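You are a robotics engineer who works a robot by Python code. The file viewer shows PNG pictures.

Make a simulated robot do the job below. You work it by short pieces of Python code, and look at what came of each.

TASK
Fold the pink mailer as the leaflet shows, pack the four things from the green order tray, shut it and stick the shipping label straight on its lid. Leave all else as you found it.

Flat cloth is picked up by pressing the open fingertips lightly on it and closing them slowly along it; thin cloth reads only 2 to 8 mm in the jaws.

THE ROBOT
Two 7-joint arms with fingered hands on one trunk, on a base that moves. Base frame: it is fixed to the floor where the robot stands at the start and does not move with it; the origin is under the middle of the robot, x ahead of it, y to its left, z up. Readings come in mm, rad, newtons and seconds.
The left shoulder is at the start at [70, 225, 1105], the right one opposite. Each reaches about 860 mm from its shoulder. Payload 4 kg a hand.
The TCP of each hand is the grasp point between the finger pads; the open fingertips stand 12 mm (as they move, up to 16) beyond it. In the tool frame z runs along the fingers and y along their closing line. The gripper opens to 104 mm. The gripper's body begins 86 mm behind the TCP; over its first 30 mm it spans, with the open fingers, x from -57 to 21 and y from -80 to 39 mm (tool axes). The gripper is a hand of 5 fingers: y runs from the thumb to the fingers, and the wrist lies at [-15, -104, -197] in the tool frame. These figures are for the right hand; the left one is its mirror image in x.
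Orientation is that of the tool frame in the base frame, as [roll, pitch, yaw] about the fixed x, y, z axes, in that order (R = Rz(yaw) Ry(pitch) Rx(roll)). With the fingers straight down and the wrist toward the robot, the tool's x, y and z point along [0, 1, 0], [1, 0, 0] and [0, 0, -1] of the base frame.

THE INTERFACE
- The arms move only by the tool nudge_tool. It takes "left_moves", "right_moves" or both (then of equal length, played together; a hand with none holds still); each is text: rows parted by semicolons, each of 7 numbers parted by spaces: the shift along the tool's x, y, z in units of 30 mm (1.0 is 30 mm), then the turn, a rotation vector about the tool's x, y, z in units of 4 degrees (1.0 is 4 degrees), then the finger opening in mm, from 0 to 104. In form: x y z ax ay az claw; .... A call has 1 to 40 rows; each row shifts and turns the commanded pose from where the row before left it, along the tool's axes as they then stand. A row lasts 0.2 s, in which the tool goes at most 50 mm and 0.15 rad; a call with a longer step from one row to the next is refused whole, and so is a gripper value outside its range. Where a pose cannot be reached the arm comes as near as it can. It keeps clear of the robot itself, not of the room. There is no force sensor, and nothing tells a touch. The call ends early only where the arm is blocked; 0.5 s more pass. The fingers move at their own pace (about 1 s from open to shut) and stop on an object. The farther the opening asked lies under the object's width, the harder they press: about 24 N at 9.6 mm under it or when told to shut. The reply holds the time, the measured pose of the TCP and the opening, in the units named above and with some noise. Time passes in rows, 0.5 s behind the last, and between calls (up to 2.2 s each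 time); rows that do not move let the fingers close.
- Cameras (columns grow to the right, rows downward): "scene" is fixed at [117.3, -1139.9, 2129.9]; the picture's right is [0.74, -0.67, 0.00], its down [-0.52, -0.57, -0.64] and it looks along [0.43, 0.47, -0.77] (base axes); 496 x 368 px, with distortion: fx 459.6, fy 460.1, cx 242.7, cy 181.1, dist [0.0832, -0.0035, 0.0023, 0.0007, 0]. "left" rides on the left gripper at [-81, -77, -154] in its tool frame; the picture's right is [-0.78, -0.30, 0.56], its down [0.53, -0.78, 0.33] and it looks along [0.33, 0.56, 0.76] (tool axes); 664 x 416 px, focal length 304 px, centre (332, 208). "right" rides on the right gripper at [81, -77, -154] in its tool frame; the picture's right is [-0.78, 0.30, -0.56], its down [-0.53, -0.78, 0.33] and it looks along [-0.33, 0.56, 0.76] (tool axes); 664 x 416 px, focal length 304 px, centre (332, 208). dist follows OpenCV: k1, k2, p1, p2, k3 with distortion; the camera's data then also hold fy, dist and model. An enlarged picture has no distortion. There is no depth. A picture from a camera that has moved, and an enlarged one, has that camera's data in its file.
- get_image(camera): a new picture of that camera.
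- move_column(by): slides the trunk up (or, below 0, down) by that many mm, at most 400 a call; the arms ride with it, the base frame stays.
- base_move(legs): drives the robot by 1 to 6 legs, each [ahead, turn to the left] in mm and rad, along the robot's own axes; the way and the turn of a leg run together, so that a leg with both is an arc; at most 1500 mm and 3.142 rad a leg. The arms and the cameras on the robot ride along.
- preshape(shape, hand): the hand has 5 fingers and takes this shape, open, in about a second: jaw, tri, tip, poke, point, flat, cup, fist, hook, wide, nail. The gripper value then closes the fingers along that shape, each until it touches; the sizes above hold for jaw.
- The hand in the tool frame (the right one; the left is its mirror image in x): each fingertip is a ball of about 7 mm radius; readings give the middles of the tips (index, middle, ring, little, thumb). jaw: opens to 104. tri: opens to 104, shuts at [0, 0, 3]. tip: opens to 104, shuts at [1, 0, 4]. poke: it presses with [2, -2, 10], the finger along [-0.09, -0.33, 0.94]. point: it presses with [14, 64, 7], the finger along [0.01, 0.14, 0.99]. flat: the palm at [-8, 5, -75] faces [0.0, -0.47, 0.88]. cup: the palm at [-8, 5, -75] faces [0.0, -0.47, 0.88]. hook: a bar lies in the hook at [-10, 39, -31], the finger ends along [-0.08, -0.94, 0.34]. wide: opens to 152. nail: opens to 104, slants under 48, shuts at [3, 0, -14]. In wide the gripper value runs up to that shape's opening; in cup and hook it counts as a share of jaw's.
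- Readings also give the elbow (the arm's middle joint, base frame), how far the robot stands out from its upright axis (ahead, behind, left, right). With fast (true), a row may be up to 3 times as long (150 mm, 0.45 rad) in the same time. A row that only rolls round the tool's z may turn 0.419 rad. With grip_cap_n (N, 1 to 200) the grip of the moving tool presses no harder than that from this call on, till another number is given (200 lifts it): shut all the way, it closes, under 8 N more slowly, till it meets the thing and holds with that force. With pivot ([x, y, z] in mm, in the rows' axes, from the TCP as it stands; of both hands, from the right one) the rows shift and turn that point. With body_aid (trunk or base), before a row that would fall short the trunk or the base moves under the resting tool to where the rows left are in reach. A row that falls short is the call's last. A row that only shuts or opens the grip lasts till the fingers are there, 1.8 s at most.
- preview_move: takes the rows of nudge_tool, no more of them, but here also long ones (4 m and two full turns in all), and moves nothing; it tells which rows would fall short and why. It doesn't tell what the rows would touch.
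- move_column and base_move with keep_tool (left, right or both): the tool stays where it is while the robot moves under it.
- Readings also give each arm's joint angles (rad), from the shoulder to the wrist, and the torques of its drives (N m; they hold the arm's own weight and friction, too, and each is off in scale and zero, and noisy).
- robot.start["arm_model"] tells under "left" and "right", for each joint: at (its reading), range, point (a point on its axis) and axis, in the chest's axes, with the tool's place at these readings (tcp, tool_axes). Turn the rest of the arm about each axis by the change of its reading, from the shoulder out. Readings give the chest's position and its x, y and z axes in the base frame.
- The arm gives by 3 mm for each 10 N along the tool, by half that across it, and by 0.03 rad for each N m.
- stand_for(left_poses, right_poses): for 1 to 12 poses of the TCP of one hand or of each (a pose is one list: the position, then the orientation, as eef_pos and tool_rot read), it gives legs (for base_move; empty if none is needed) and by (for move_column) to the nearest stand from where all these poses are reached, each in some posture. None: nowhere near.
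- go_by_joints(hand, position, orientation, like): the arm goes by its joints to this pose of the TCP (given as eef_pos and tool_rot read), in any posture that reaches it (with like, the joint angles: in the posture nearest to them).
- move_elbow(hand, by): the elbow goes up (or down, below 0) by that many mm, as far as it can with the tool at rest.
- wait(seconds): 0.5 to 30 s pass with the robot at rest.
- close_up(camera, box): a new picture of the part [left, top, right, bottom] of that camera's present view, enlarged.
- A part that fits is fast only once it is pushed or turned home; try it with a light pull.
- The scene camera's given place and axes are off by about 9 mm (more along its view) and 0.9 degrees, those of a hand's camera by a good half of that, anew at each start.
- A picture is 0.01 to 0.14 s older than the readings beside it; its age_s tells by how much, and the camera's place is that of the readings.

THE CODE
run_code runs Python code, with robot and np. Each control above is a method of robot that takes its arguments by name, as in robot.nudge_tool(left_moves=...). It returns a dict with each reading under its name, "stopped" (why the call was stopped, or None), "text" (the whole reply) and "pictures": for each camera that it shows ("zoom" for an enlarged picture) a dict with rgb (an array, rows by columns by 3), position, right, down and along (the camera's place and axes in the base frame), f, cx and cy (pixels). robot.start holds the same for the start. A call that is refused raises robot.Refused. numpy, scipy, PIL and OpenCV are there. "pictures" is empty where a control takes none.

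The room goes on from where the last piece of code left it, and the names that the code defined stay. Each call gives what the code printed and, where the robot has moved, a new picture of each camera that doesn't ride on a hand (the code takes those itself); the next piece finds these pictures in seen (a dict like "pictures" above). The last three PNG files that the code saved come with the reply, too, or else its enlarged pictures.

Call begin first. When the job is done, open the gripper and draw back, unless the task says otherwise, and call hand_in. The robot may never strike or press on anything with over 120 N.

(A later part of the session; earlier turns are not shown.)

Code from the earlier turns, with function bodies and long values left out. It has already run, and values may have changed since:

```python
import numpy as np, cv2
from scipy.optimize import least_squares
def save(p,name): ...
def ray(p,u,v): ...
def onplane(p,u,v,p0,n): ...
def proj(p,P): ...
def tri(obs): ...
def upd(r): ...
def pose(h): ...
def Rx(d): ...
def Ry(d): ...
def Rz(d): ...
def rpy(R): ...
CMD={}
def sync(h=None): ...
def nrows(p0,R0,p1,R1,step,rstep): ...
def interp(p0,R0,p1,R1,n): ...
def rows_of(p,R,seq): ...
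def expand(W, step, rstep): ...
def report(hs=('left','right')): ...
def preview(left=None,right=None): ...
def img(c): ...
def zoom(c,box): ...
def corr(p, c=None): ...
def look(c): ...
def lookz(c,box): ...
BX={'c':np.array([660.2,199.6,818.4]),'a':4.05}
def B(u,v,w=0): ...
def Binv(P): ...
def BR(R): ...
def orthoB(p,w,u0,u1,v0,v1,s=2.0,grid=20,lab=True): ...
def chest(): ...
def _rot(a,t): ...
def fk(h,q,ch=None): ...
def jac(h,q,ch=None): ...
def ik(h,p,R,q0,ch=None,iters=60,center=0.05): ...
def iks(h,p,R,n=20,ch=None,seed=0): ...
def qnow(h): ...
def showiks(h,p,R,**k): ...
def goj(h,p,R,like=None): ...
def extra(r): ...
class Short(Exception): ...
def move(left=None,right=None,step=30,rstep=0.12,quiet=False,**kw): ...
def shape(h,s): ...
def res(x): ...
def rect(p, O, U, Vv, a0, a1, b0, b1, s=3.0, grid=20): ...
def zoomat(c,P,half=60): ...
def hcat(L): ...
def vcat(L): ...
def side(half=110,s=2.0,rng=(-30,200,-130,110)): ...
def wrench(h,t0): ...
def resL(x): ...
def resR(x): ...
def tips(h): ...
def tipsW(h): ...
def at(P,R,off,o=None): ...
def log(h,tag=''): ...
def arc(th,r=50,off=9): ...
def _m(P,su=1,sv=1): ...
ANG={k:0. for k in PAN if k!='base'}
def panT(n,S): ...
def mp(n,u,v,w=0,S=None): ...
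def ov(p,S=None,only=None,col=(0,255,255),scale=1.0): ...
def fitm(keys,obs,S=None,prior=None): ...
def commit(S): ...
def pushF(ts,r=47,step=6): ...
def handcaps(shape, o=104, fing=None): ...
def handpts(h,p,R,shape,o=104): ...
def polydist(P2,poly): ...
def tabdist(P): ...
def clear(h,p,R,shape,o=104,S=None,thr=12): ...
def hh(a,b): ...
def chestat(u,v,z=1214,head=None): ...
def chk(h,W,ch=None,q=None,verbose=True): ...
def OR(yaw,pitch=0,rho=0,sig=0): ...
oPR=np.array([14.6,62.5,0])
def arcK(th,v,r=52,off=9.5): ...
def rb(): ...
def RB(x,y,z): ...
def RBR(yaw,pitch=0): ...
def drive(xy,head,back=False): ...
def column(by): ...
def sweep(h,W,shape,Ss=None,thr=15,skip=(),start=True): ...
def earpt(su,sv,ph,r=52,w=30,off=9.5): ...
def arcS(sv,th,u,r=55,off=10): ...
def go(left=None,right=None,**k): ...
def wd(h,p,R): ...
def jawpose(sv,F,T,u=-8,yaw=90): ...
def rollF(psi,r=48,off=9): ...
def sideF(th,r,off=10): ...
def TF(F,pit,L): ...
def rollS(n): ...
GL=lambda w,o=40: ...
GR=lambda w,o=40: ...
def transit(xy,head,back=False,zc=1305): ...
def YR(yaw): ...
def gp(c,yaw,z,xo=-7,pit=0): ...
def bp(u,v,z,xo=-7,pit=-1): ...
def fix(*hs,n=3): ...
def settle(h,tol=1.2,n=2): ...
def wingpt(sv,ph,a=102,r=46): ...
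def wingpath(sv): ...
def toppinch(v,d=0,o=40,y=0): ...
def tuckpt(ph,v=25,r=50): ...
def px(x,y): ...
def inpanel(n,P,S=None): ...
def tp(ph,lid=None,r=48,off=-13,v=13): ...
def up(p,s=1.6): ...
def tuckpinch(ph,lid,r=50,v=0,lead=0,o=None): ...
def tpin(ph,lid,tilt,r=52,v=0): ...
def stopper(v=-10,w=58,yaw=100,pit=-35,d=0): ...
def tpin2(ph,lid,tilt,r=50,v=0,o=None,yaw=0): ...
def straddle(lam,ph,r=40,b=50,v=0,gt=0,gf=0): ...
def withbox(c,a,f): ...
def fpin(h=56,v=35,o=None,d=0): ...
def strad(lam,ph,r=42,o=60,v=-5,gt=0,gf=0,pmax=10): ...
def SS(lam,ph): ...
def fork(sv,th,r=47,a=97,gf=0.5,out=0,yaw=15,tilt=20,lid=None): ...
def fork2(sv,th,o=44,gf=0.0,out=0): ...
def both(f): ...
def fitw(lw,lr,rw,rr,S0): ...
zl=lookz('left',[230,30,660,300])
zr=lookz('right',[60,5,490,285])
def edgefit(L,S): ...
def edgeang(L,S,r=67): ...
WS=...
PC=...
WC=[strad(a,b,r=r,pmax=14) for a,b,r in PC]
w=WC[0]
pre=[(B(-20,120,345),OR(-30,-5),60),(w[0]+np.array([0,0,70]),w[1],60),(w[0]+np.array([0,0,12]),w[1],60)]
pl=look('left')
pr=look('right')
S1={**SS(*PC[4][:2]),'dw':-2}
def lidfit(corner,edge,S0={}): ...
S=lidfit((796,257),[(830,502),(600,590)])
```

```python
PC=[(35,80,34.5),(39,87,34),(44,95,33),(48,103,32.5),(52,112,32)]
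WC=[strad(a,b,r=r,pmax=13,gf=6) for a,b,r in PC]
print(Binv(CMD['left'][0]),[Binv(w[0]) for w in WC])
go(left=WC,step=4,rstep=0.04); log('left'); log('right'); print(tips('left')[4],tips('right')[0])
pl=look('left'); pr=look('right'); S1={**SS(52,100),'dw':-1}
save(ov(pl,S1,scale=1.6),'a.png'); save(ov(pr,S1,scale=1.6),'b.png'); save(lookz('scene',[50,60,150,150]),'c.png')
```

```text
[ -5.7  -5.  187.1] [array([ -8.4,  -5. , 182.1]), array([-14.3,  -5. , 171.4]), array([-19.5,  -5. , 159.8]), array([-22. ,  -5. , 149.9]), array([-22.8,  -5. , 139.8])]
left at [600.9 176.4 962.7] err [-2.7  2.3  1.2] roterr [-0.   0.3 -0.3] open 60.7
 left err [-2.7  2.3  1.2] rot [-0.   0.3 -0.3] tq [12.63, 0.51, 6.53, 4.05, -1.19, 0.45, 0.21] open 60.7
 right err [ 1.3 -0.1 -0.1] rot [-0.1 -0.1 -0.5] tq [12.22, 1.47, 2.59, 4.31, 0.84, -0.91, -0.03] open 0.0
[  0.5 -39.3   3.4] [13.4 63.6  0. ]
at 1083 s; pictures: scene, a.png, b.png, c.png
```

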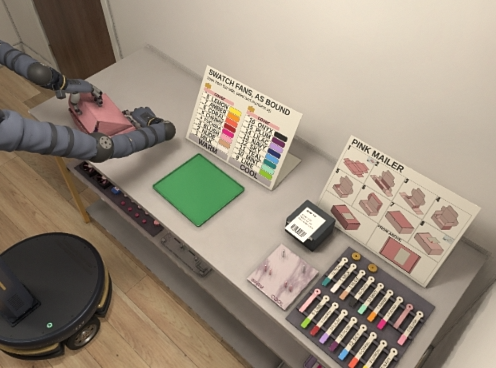

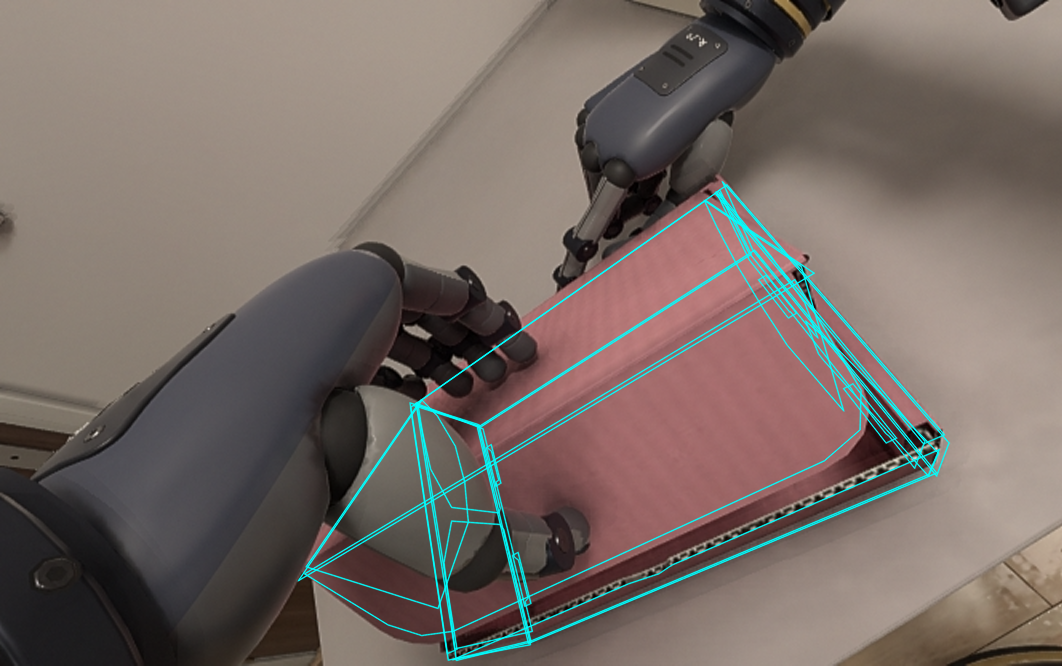

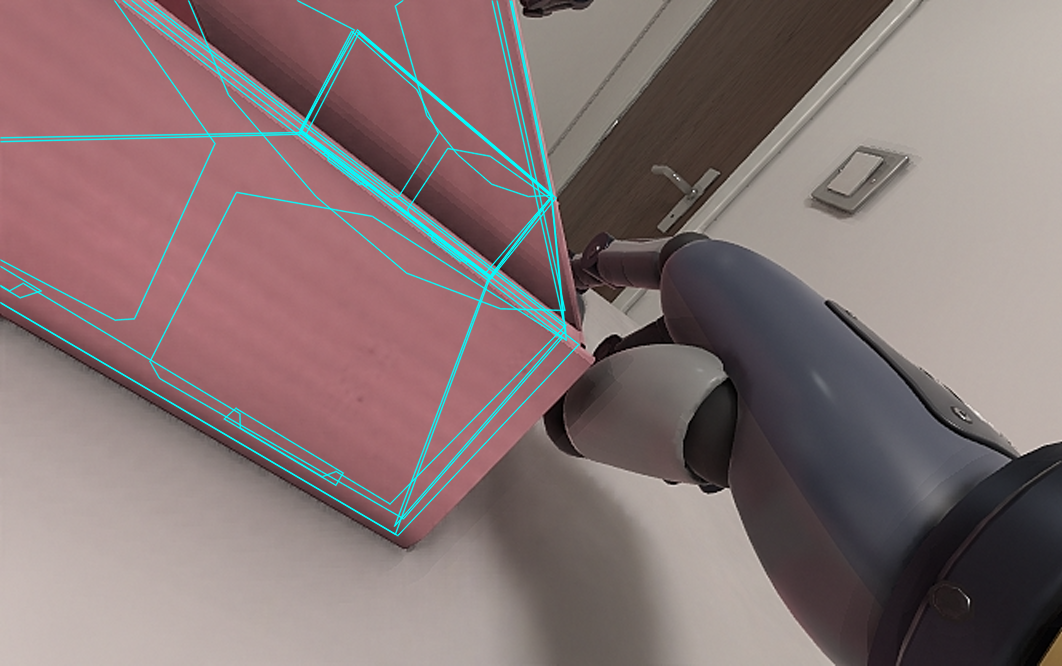

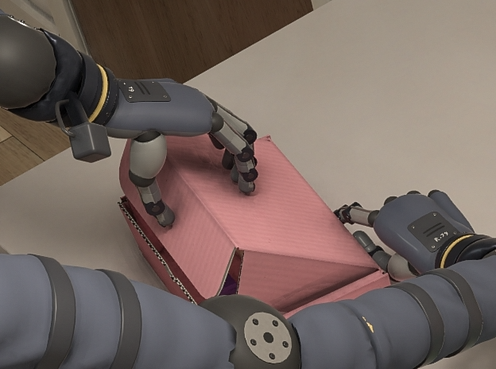

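```python
obs=[(pl,'F',(-149.5,-118,-1.5),px(938,440)),(pl,'F',(-149.5,118,-1.5),px(446,650)),(pr,'base',(78,-124,-3),px(409,548)),(pr,'oR',(78,-196,-3),px(595,359)),(pl,'oR',(78,-196,-3),px(719,177))]
S0=fitm(['du','dv','da','F'],obs,{'dw':-1},{'F':2})
S=lidfit((806,257),[(815,468),(600,575)],{**S0,'lid':50,'tuck':100})
print('tip outer',inpanel('base',mp('tuck',366,0,-3,S),S),'hinge',inpanel('base',mp('lid',150,0,-1,S),S),'F top inner',inpanel('base',mp('F',-149.5,30,0,S),S))
for ld in (55,60,64,68,72): print(ld,inpanel('base',mp('tuck',366,0,-3,{**S,'lid':ld}),S))
save(ov(pl,S,scale=1.6),'a.png'); save(lookz('left',[420,200,620,340]),'b.png')
```

```text
{'du': 3.8, 'dv': 1.0, 'da': 0.1, 'F': 88.8} res mm [-4.2  0.9  2.6  1.9 -1.9  2.1  0.5 -1.2  1.  -2.4]
lid,tuck [51.5 96.4] [-1.8  1.1 -1.3  1.3] thumb [334.2  -3.2  -9.5] fing [244.3   6.7 -13.4]
tip outer [-79.3   0.  106.3] hinge [75.6  0.  72.4] F top inner [-77.8  30.   71.7]
55 [-81.2  -0.   96.7]
60 [-82.7  -0.   82.9]
64 [-83.   -0.   71.9]
68 [-82.6  -0.   60.8]
72 [-81.4   0.   49.8]
at 1083 s; pictures: a.png, b.png
```

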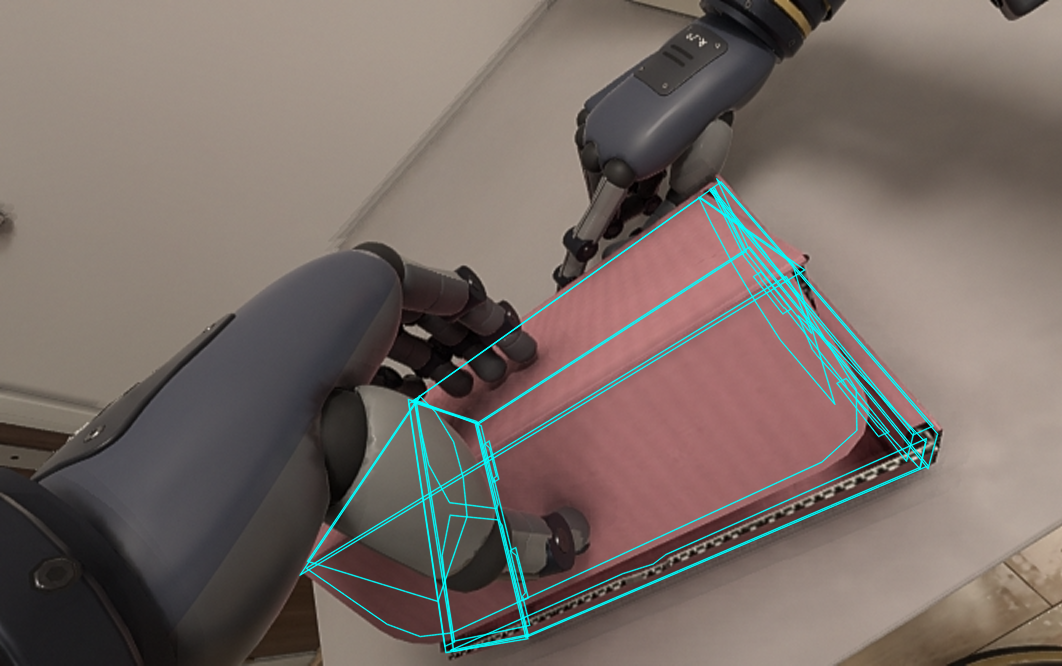

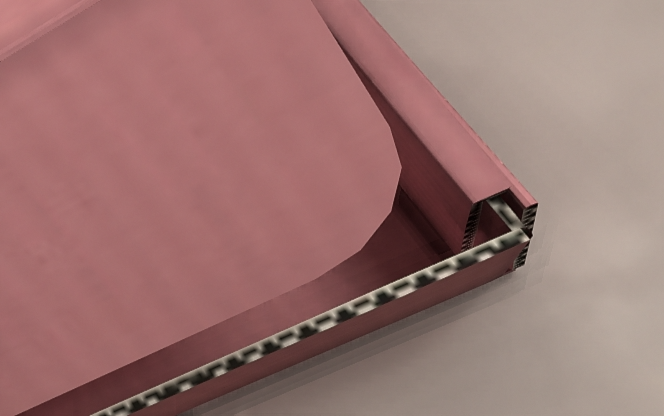

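```python
PC=[(53,118,32),(55,123,32),(58,123,32)]
WC=[strad(a,b,r=r,pmax=13,gf=6) for a,b,r in PC]
go(left=WC,step=3,rstep=0.04); log('left'); log('right'); print(tips('left')[4],tips('right')[0])
pl=look('left'); pr=look('right'); S1={**S0,**SS(58,105),'dw':-1}
save(ov(pl,S1,scale=1.6),'a.png'); save(up(pl),'b.png'); save(lookz('scene',[60,80,130,140]),'c.png')
```

```text
left at [600.9 174.8 949.9] err [-2.3  0.7  2.2] roterr [ 0.1  0.1 -0.1] open 61.3
 left err [-2.3  0.7  2.2] rot [ 0.1  0.1 -0.1] tq [12.21, -0.24, 6.61, 4.91, -1.28, 0.68, 0.11] open 61.3
 right err [ 2.8  0.2 -0.6] rot [-0.1  0.  -0.5] tq [12.27, 0.86, 2.26, 4.19, 0.75, -1.11, -0.01] open 96.0
[  0.6 -38.7   3.5] [14.3 61.7 -0.2]
at 1085 s; pictures: scene, a.png, b.png, c.png
```

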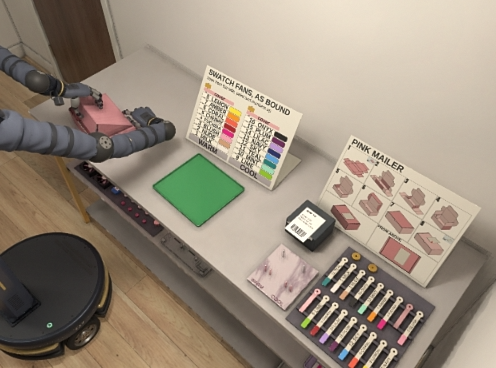

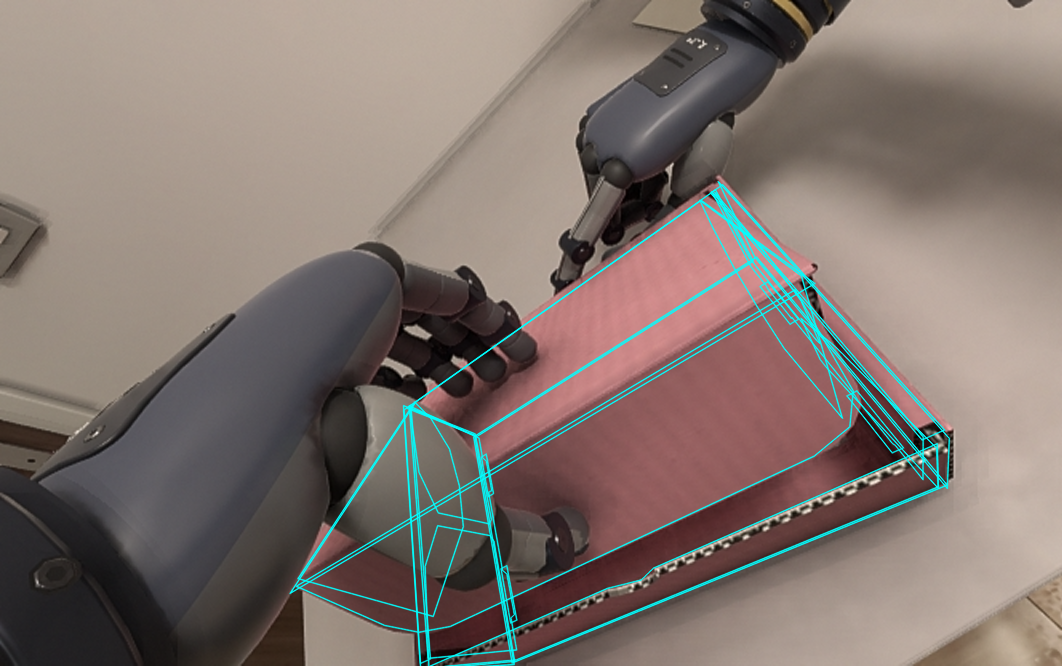

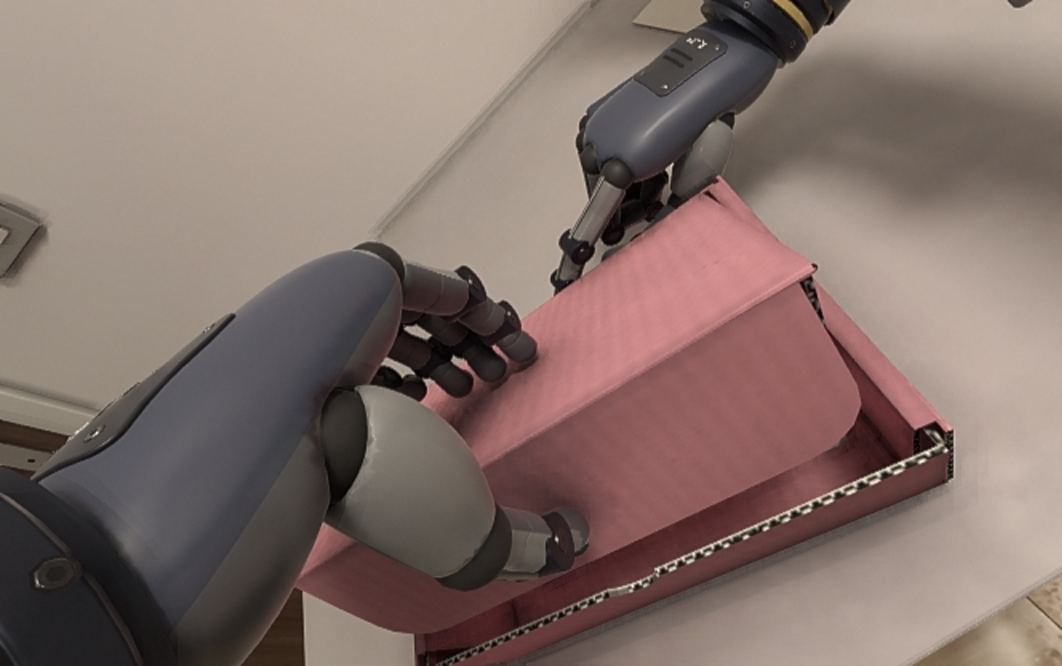

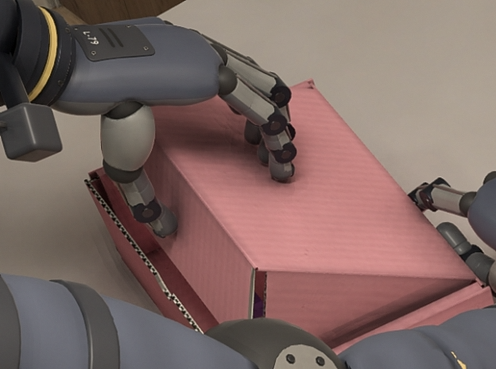

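```python
PC=[(62,123,32),(66,122.5,32),(70,121,32)]
WC=[strad(a,b,r=r,pmax=13,gf=4) for a,b,r in PC]
go(left=WC,step=3,rstep=0.04); log('left'); log('right'); print(tips('left')[4],tips('right')[0])
pl=look('left'); pr=look('right'); S1={**S0,**SS(70,103),'dw':-1}
save(ov(pl,S1,scale=1.6),'a.png'); save(up(pl),'b.png'); save(lookz('scene',[60,80,130,140]),'c.png')
print('thumb',inpanel('base',tipsW('left')[4],S1),'fing',inpanel('lid',tipsW('left')[1],S1))
```

```text
left at [591.2 175.6 926.2] err [-2.2  0.3  1.1] roterr [-0.1  0.1 -0. ] open 60.7
 left err [-2.2  0.3  1.1] rot [-0.1  0.1 -0. ] tq [10.45, -1.18, 5.97, 5.57, -1.18, 0.51, 0.24] open 60.7
 right err [ 3.   0.1 -0.8] rot [-0.2  0.1 -0.5] tq [12.1, 1.24, 2.3, 4.45, 0.84, -1.07, -0.04] open 0.1
[ -0.4 -36.8   2.7] [14.1 63.6 -0.2]
thumb [-73.2  -6.3  91.6] fing [236.9   4.9 -12.5]
at 1087 s; pictures: scene, a.png, b.png, c.png
```

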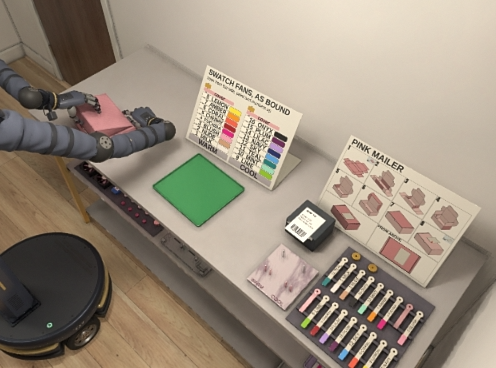

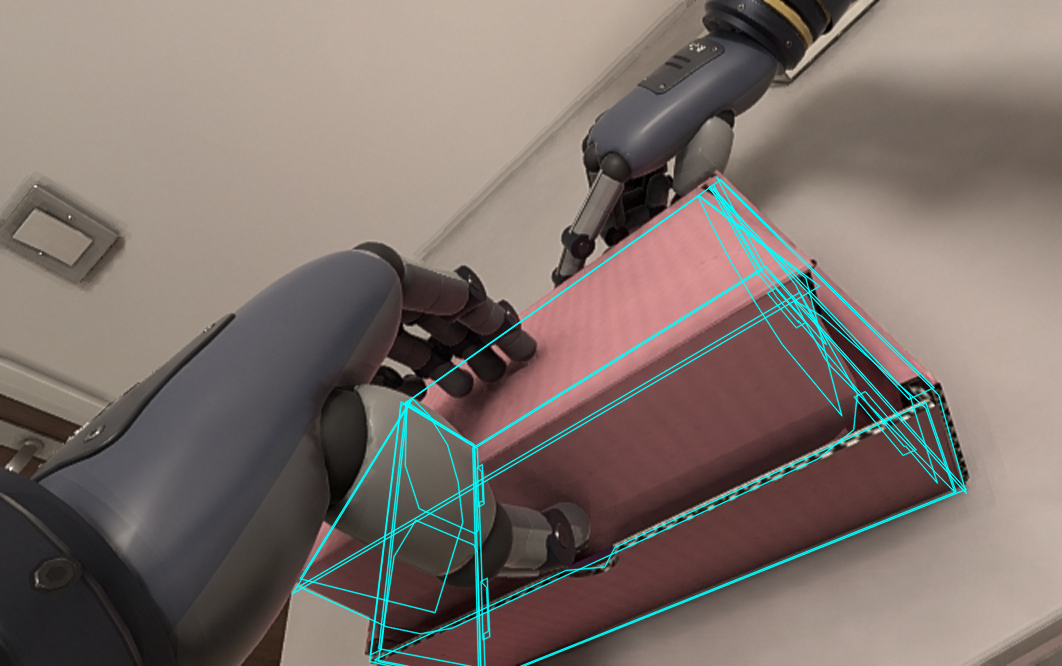

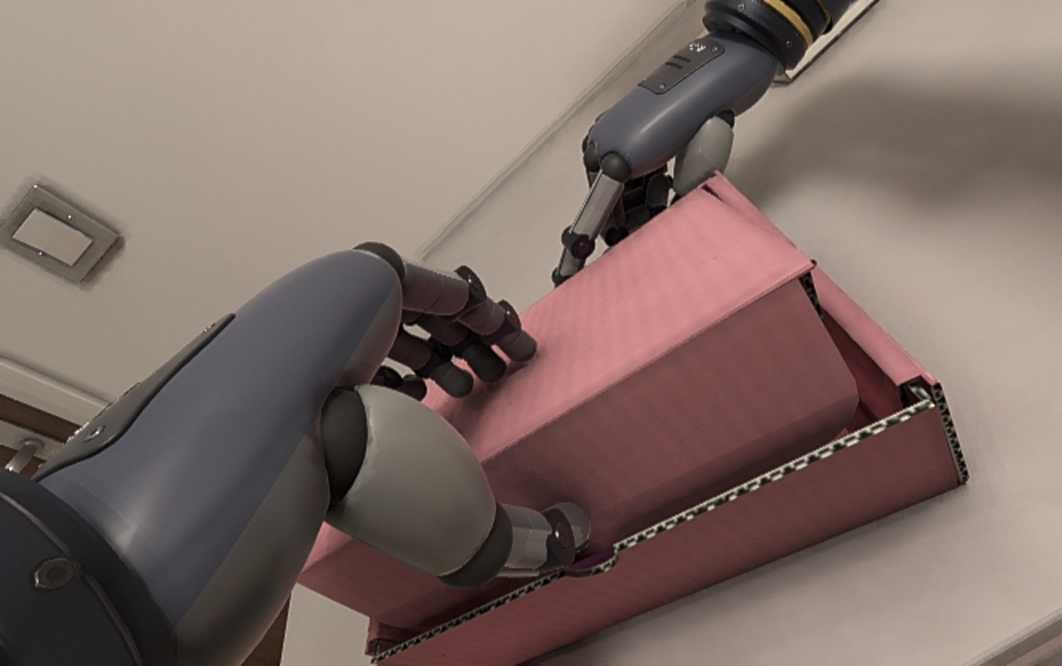

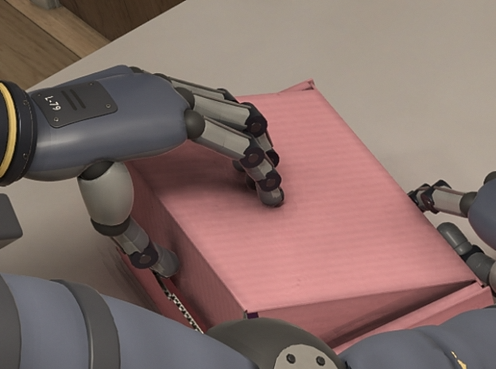

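```python
go(left=[strad(73.5,119,r=32,pmax=13,gf=3)],step=3,rstep=0.04); log('left')
p,R=CMD['left']; Fp=p+R@np.array([0,37.5,4]); print(Binv(Fp),Binv(p+R@np.array([0,-37.5,2])),np.degrees(np.arcsin((Rz(-BX['a'])@R)[2,1])))
def fpose(F,pit,o): R=OR(0,pit); return (np.array(F)-R@np.array([0,o/2+7.5,4]),R,o)
Fq=Fp+np.array([0,0,-2.])
W=[fpose(Fq,-16,65),fpose(Fq,-13,70),fpose(Fq,-10,76),fpose(Fq,-8,82)]
print([Binv(w[0]+w[1]@np.array([0,-w[2]/2-7.5,2])) for w in W])
```

```text
left at [589.2 176.2 920.3] err [-1.6  0.6  2.2] roterr [ 0.1  0.1 -0.3] open 61.2
 left err [-1.6  0.6  2.2] rot [ 0.1  0.1 -0.3] tq [11.1, -0.77, 5.4, 5.71, -1.19, 0.28, 0.17] open 61.2
[  0.8  -5.  106. ] [-70.   -5.   81.2] 20.814977790390415
[array([-76.6,  -5. ,  83.9]), array([-82.4,  -5. ,  86.8]), array([-89.1,  -5. ,  90.2]), array([-95.5,  -5. ,  92.5])]
at 1088 s; pictures: scene
```

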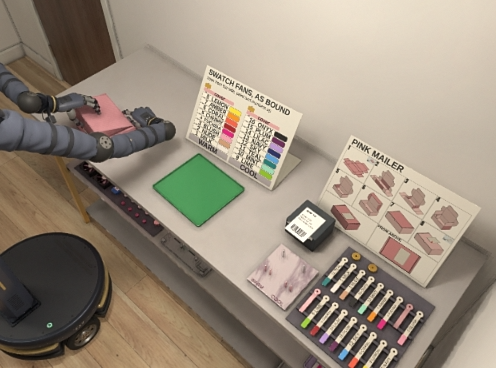

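```python
go(left=W,step=3,rstep=0.03); log('left'); log('right'); print(tips('left').tolist())
pl=look('left'); pr=look('right'); S1={**SS(74,100),'dw':-1,'du':1}
save(ov(pl,S1,scale=1.6),'a.png'); save(up(pl),'b.png'); save(lookz('scene',[60,80,130,140]),'c.png')
```

```text
left at [578.3 178.1 924. ] err [-0.5  1.   1.1] roterr [-0.3 -0.3 -0. ] open 82.5
 left err [-0.5  1.   1.1] rot [-0.3 -0.3 -0. ] tq [11.02, 0.73, 5.0, 5.56, -0.36, 0.18, 0.03] open 82.5
 right err [ 2.5  0.2 -0.9] rot [-0.2 -0.2 -0.5] tq [12.81, 2.78, 2.64, 3.78, 0.82, -0.48, -0.08] open 96.2
[[-6.4, 49.4, 3.7], [12.2, 50.0, 3.3], [27.1, 48.0, 0.3], [43.2, 49.2, -15.5], [-0.3, -48.6, 3.2]]
at 1091 s; pictures: scene, a.png, b.png, c.png
```

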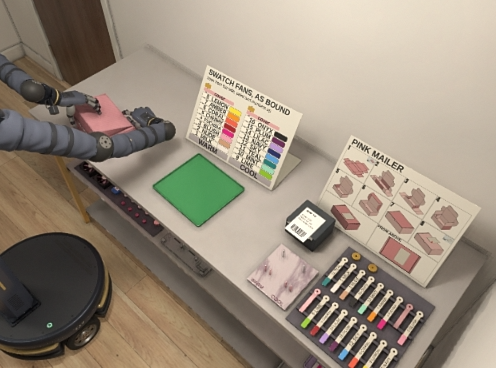

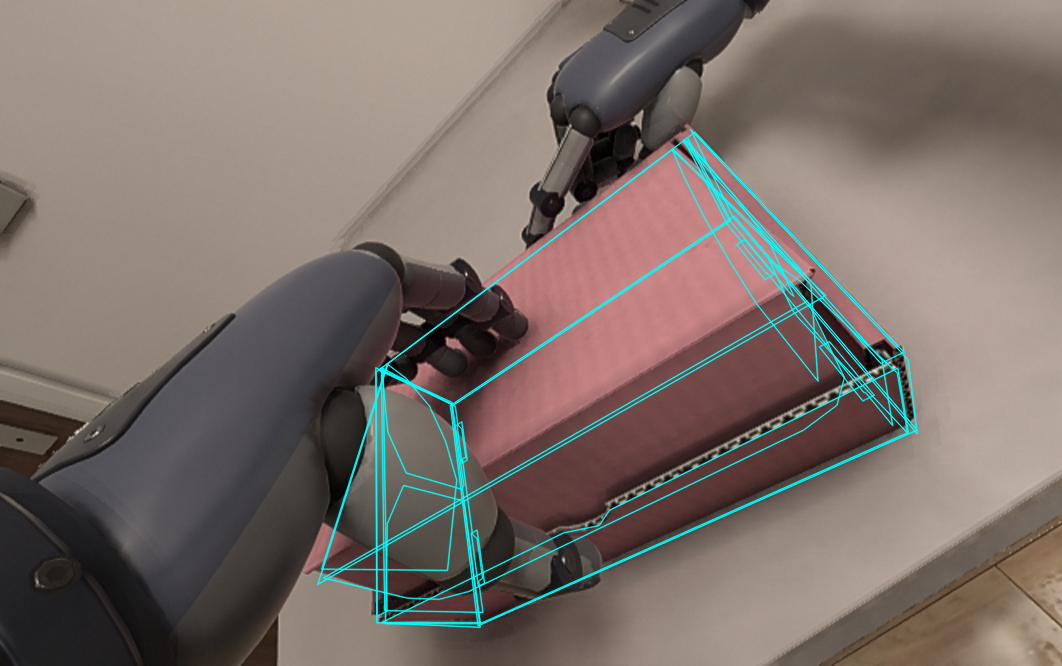

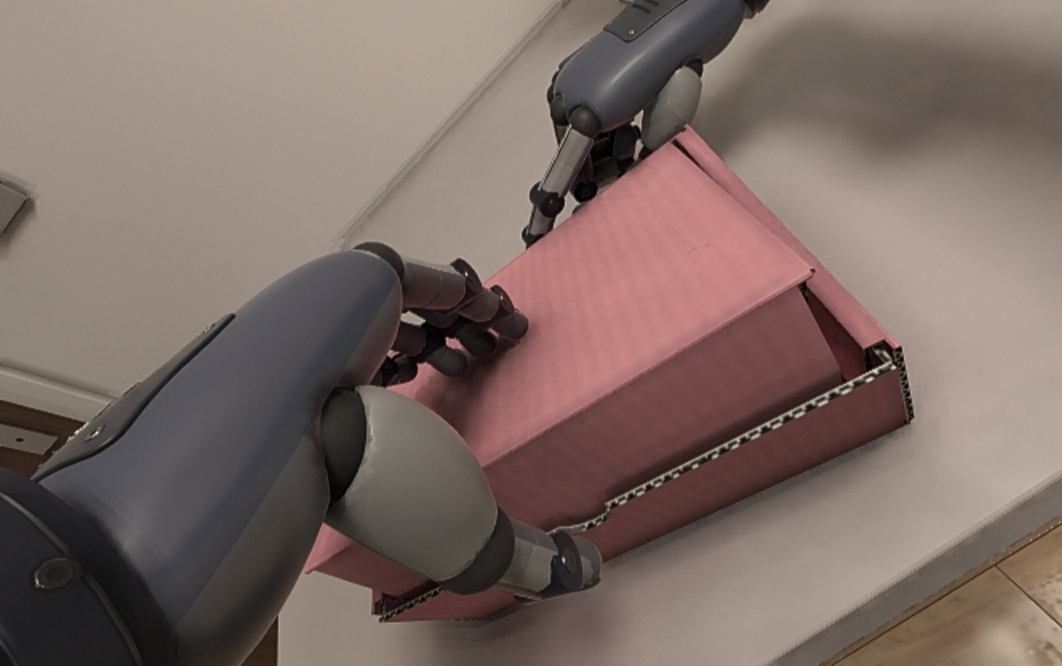

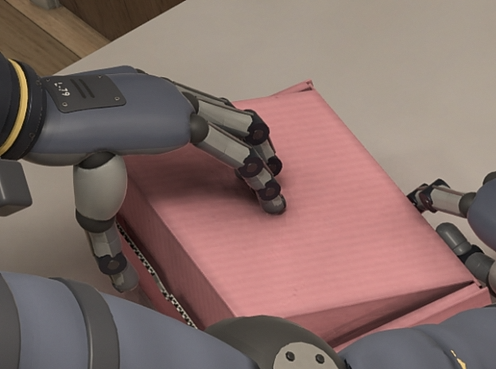

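```python
def farc(lam,a=86,n=10.5): 
    l=np.radians(lam); return B(80-a*np.sin(l)+n*np.cos(l),-5,72.4+a*np.cos(l)+n*np.sin(l))
print(Binv(farc(75)),Binv(Fq))
go(left=[fpose(farc(l),-8,82) for l in (78,81,84)],step=2.5); log('left')
pl=look('left'); save(up(pl),'a.png'); save(lookz('scene',[60,80,130,140]),'c.png')
```

```text
[ -0.4  -5.  104.8] [  0.8  -5.  104. ]
left at [573.2 179.1 912. ] err [-0.3  1.4  1.3] roterr [-0.2 -0.4 -0. ] open 81.0
 left err [-0.3  1.4  1.3] rot [-0.2 -0.4 -0. ] tq [9.19, -0.04, 4.57, 5.69, -0.13, 0.36, 0.1] open 81.0
at 1092 s; pictures: scene, a.png, c.png
```

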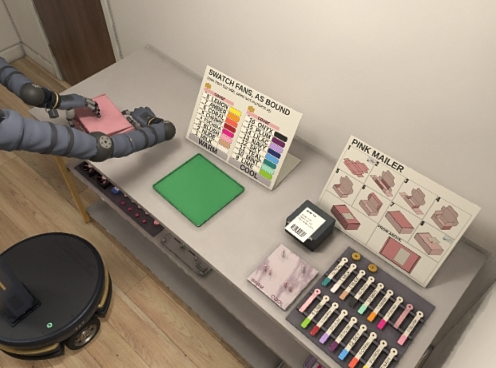

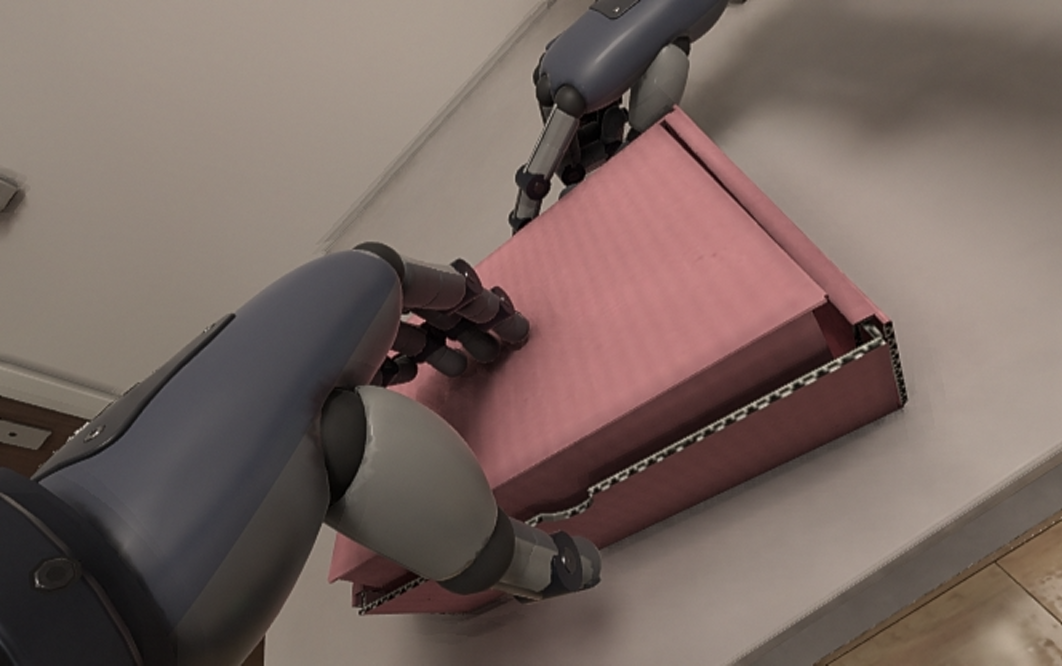

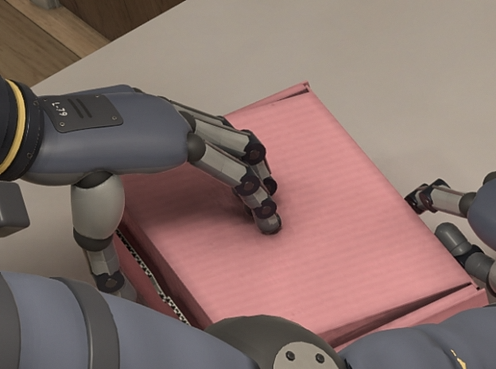

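```python
for l in (87,90,92.5):
    move(left=[fpose(farc(l),-8,82)],step=2.5,quiet=True); log('left',str(l))
pl=look('left'); save(up(pl),'a.png'); save(lookz('scene',[60,80,130,140]),'c.png'); save(up(look('right')),'b.png')
```

```text
87 left err [-0.1 -1.1  1.2] rot [-0.2 -0.4 -0. ] tq [9.73, 0.19, 4.48, 6.35, -0.15, 0.18, 0.08] open 81.0
90 left err [-1.2  0.1  5.2] rot [-0.3 -0.8 -0. ] tq [7.57, 0.19, 3.07, 4.57, 0.47, 0.12, 0.24] open 80.9
92.5 left err [0.3 0.8 6.3] rot [-0.3 -1.5  0.2] tq [6.1, 0.09, 1.43, 3.03, 1.38, 0.36, 0.12] open 80.7
at 1094 s; pictures: scene, a.png, c.png, b.png
```

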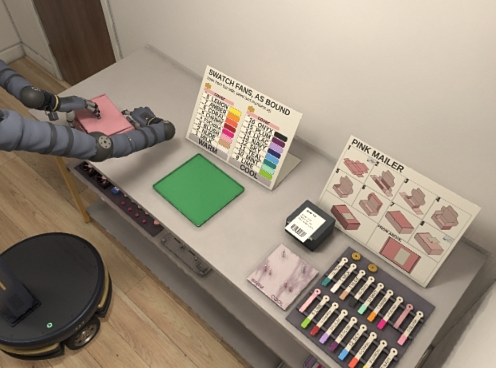

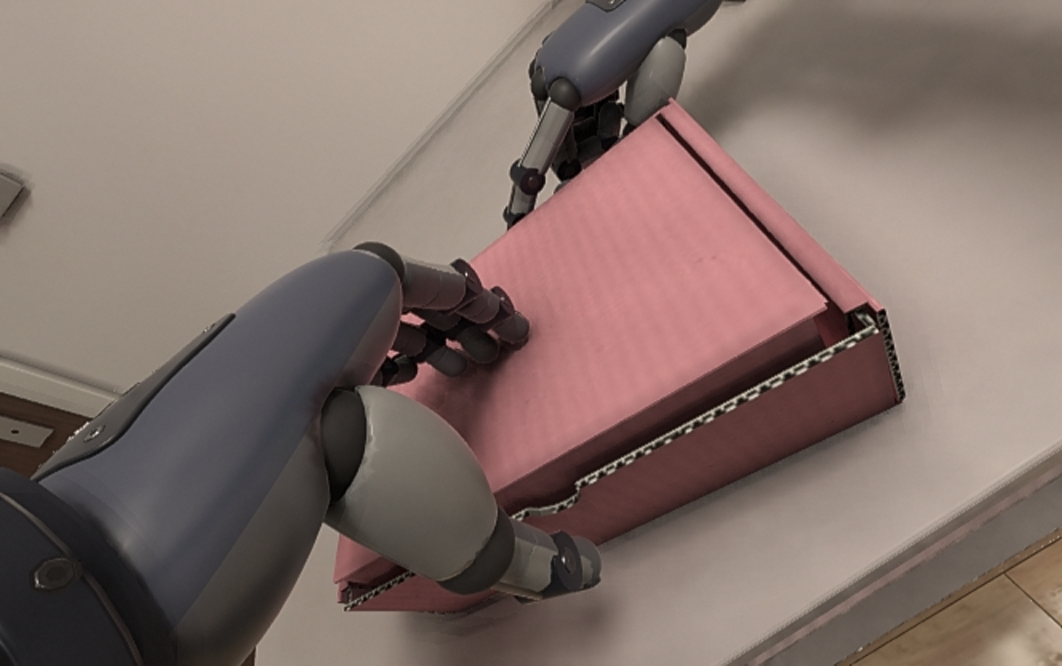

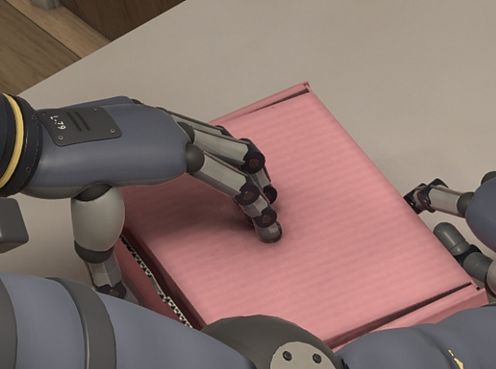

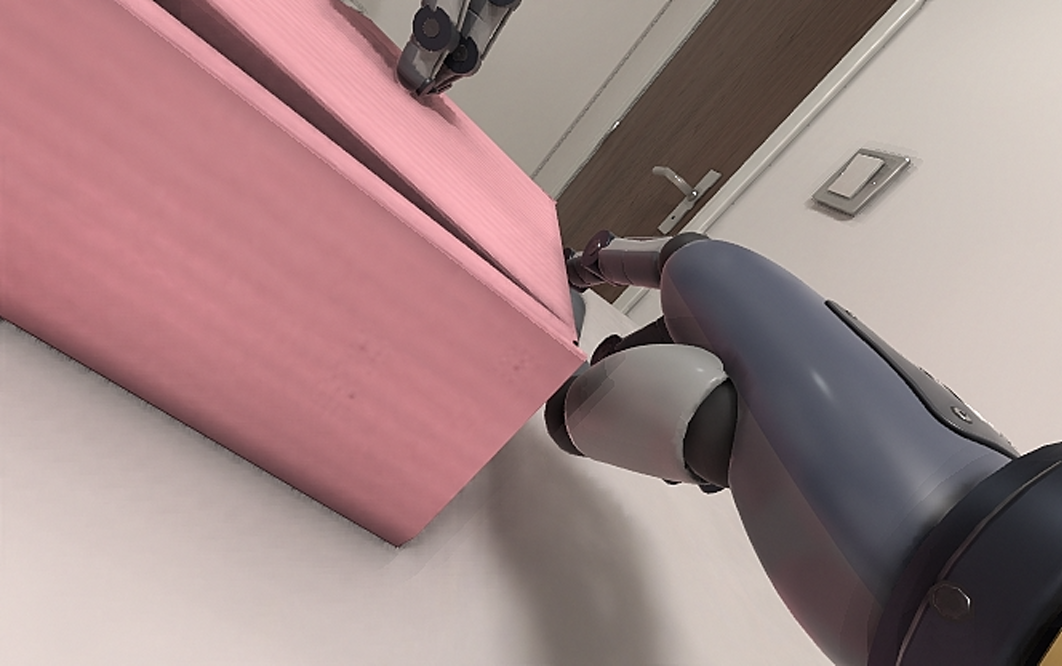

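```python
move(left=[fpose(farc(l),-8,82) for l in (88,84,80,74)],step=3); log('left')
save(up(look('right')),'c.png')
move(left=[(CMD['left'][0]+np.array([0,0,40]),None,82)],step=15)
ANG.update(lid=84,tuck=93); commit({'du':3.,'dv':1.})
move(right=[stopper(-10,57,97,-35,25),at(B(118,-90,62),OR(96,-35),oPR),at(B(112,-180,100),OR(90,-33),oPR)],step=20)
go(left=[(B(-30,190,150),OR(-62,-25),44)],right=[(B(-10,-195,130),OR(60,-25),0)],step=25)
zl=lookz('left',[230,30,660,300]); zr=lookz('right',[30,5,460,285])
save(up(zl),'a.png'); save(up(zr),'b.png')
```

```text
left at [578.  178.1 926.5] err [-0.2  0.9  1.4] roterr [-0.2 -0.  -0. ] open 81.5
 left err [-0.2  0.9  1.4] rot [-0.2 -0.  -0. ] tq [11.79, -0.41, 6.05, 6.26, -0.86, 0.25, 0.14] open 81.5
left at [576.4 178.4 966.5] err [-1.8  1.2  1.4] roterr [-0.4 -0.1 -0. ] open 81.5
NOTE: right hand out of reach, approached as far as the arm can: row 2 (row 2: the arm is stretched; short by 14.0 mm and 0.0 rad)
STOPPED: None
right at [743.2 103.  843. ] err [ 15.6 172.  -44.7] roterr [ 1.8 -0.3  6.7] open 96.2
Traceback (most recent call last):
  File "code208", line 5, in <module>
    move(right=[stopper(-10,57,97,-35,25),at(B(118,-90,62),OR(96,-35),oPR),at(B(112,-180,100),OR(90,-33),oPR)],step=20)
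    ~~~~^^^^^^^^^^^^^^^^^^^^^^^^^^^^^^^^^^^^^^^^^^^^^^^^^^^^^^^^^^^^^^^^^^^^^^^^^^^^^^^^^^^^^^^^^^^^^^^^^^^^^^^^^^^^^^^
Short
at 1100 s; pictures: scene, c.png
```

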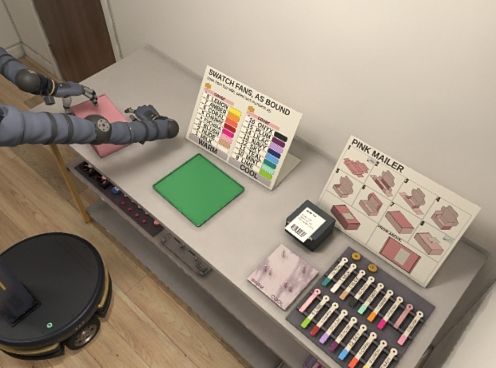

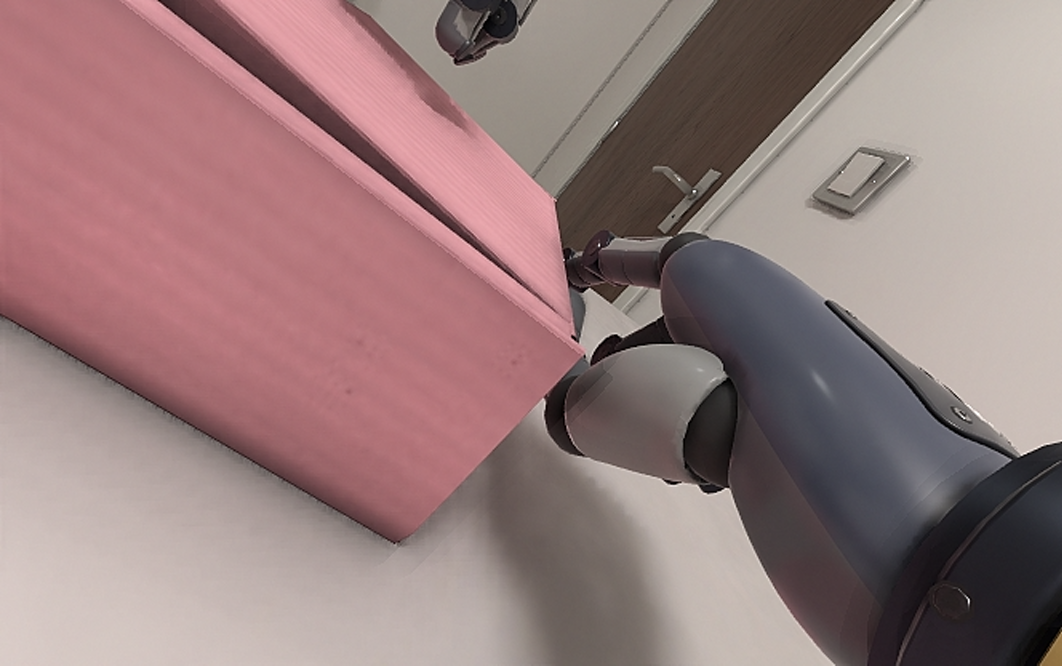

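```python
sync('right')
go(right=[at(B(100,-60,80),OR(95,-35),oPR),at(B(95,-130,130),OR(88,-33),oPR)],step=20)
go(left=[(B(-30,190,150),OR(-62,-25),44)],right=[(B(-10,-195,130),OR(60,-25),0)],step=25)
zl=lookz('left',[230,30,660,300]); zr=lookz('right',[30,5,460,285])
save(up(zl),'a.png'); save(up(zr),'b.png')
```

```text
right at [715.7 -15.1 918.1] err [0.8 2.5 0.4] roterr [0.2 0.  0. ] open 96.2
left at [623.2 368.7 970.6] err [ 0.3 -0.5 -1.1] roterr [-0.   0.1 -0.1] open 43.8
right at [597.  -15.3 953.4] err [0.5 0.1 1.7] roterr [ 0.  -0.1  0. ] open 96.2
at 1104 s; pictures: scene, a.png, b.png
```

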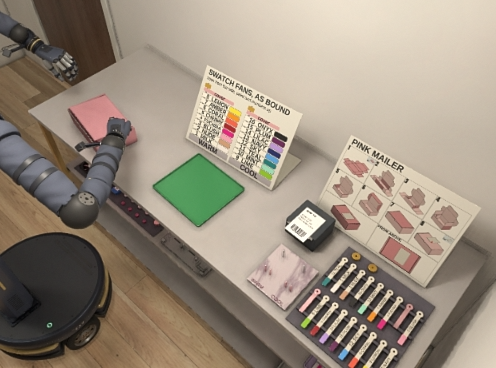

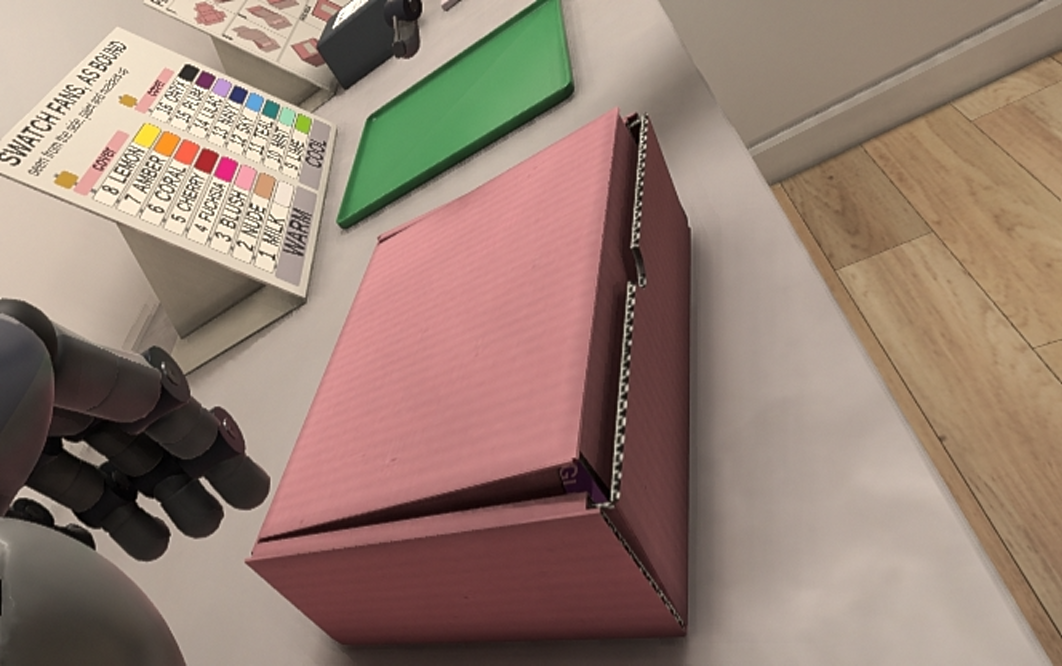

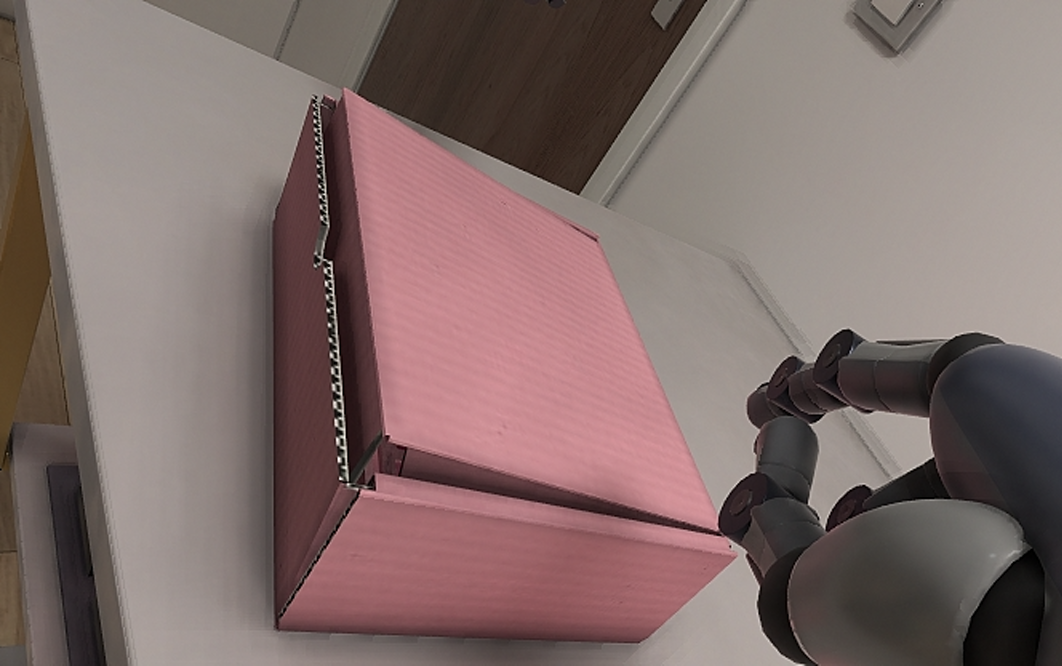

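```python
for n,a,b in [('lid FL',(578,458),(344,89)),('lid FR',(617,108),(385,435)),('F top L',(614,503),(317,97)),('F top R',(645,116),(344,481)),('side top front L inner',(587,494),(332,97)),('side top front R inner',(634,114),(376,475)),('lid rear L',(258,541),(597,238))]:
    X,r=tri([(zl,*px(*a)),(zr,*px(*b))]); print(n,Binv(X),r)
obs=[(zl,'lid',(300,110,-3),px(578,458)),(zl,'lid',(300,-110,-3),px(617,108)),(zl,'F',(-149.5,118,-1.5),px(614,503)),(zl,'F',(-149.5,-118,-1.5),px(645,116)),(zl,'oL',(78,196,-3),px(246,561)),(zl,'base',(-78,123,-2),px(685,630)),(zl,'base',(78,123,-2),px(343,644)),
(zr,'lid',(300,110,-3),px(344,89)),(zr,'lid',(300,-110,-3),px(385,435)),(zr,'F',(-149.5,118,-1.5),px(317,97)),(zr,'F',(-149.5,-118,-1.5),px(344,481)),(zr,'oR',(78,-196,-3),px(737,557)),(zr,'base',(-78,-123,-2),px(278,628)),(zr,'base',(78,-123,-2),px(640,642))]
S=fitm(['du','dv','da','dw','lid','F','K'],obs,{'dw':-2},{'K':2,'dw':3})
save(zoomat('left',mp('lid',295,112,8,S),22),'a.png'); save(zoomat('right',mp('lid',295,-112,8,S),22),'b.png')
```

```text
lid FL [-75.2 107.5  81.5] [0.2, 0.2]
lid FR [ -74.7 -110.5   82.2] [0.1, 0.1]
F top L [-81.6 116.6  68.3] [0.0, 0.0]
F top R [ -81.6 -118.5   68.5] [0.4, 0.4]
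side top front L inner [-75.9 115.3  72.6] [0.8, 0.8]
side top front R inner [ -76.2 -118.5   72.6] [2.1, 2.1]
lid rear L [ 72.7 112.2  71.1] [0.6, 0.6]
{'du': -0.1, 'dv': -1.0, 'da': 0.1, 'dw': -2.5, 'lid': 84.5, 'F': 87.0, 'K': 91.7} res mm [-0.6  0.9  0.1  0.1 -0.  -0.4 -1.1 -0.9 -1.5 -0.1  1.3  3.4 -0.9  1.  -0.1 -1.  -0.1  0.9 -0.2 -1.2  0.1  0.2  2.8  0.1 -2.2  2.4  1.   1.9]
at 1104 s; pictures: a.png, b.png
```

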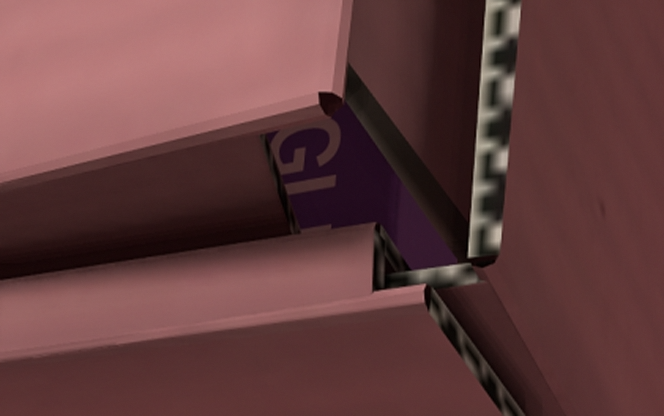

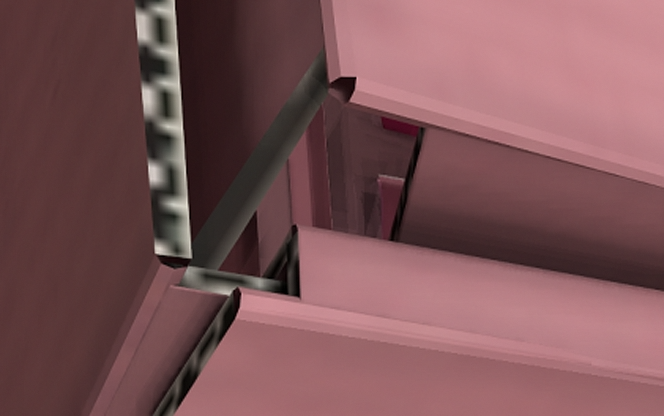

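```python
commit(S); Sd={'dw':S['dw']}
a=zoomat('left',mp('lid',295,112,8,Sd),22); b=zoomat('right',mp('lid',295,-112,8,Sd),22)
ims=[]
for p,n,sv in ((a,'wL',1),(b,'wR',-1)):
    im=np.ascontiguousarray(np.asarray(p['rgb']).astype(np.uint8))
    for th,col in ((90,(0,255,0)),(100,(255,255,0)),(110,(0,255,255))):
        uv=proj(p,[mp(n,293,sv*110.5,-3,{**Sd,n:th}),mp(n,272,sv*173.5,-3,{**Sd,n:th})]); print(n,th,uv.round(0).tolist(),'slope',round((uv[1,0]-uv[0,0])/(uv[1,1]-uv[0,1]),3))
        cv2.line(im,tuple(int(x) for x in uv[0]),tuple(int(x) for x in uv[1]),col,1)
    ims.append(np.clip(im.astype(float)*1.6,0,255).astype(np.uint8))
save(hcat(ims),'a.png')
```

```text
wL 90 [[268.0, 160.0], [391.0, 589.0]] slope 0.287
wL 100 [[271.0, 160.0], [397.0, 489.0]] slope 0.384
wL 110 [[273.0, 160.0], [393.0, 385.0]] slope 0.535
wR 90 [[410.0, 154.0], [300.0, 657.0]] slope -0.218
wR 100 [[407.0, 155.0], [293.0, 551.0]] slope -0.287
wR 110 [[404.0, 155.0], [297.0, 440.0]] slope -0.376
at 1104 s; pictures: a.png
```

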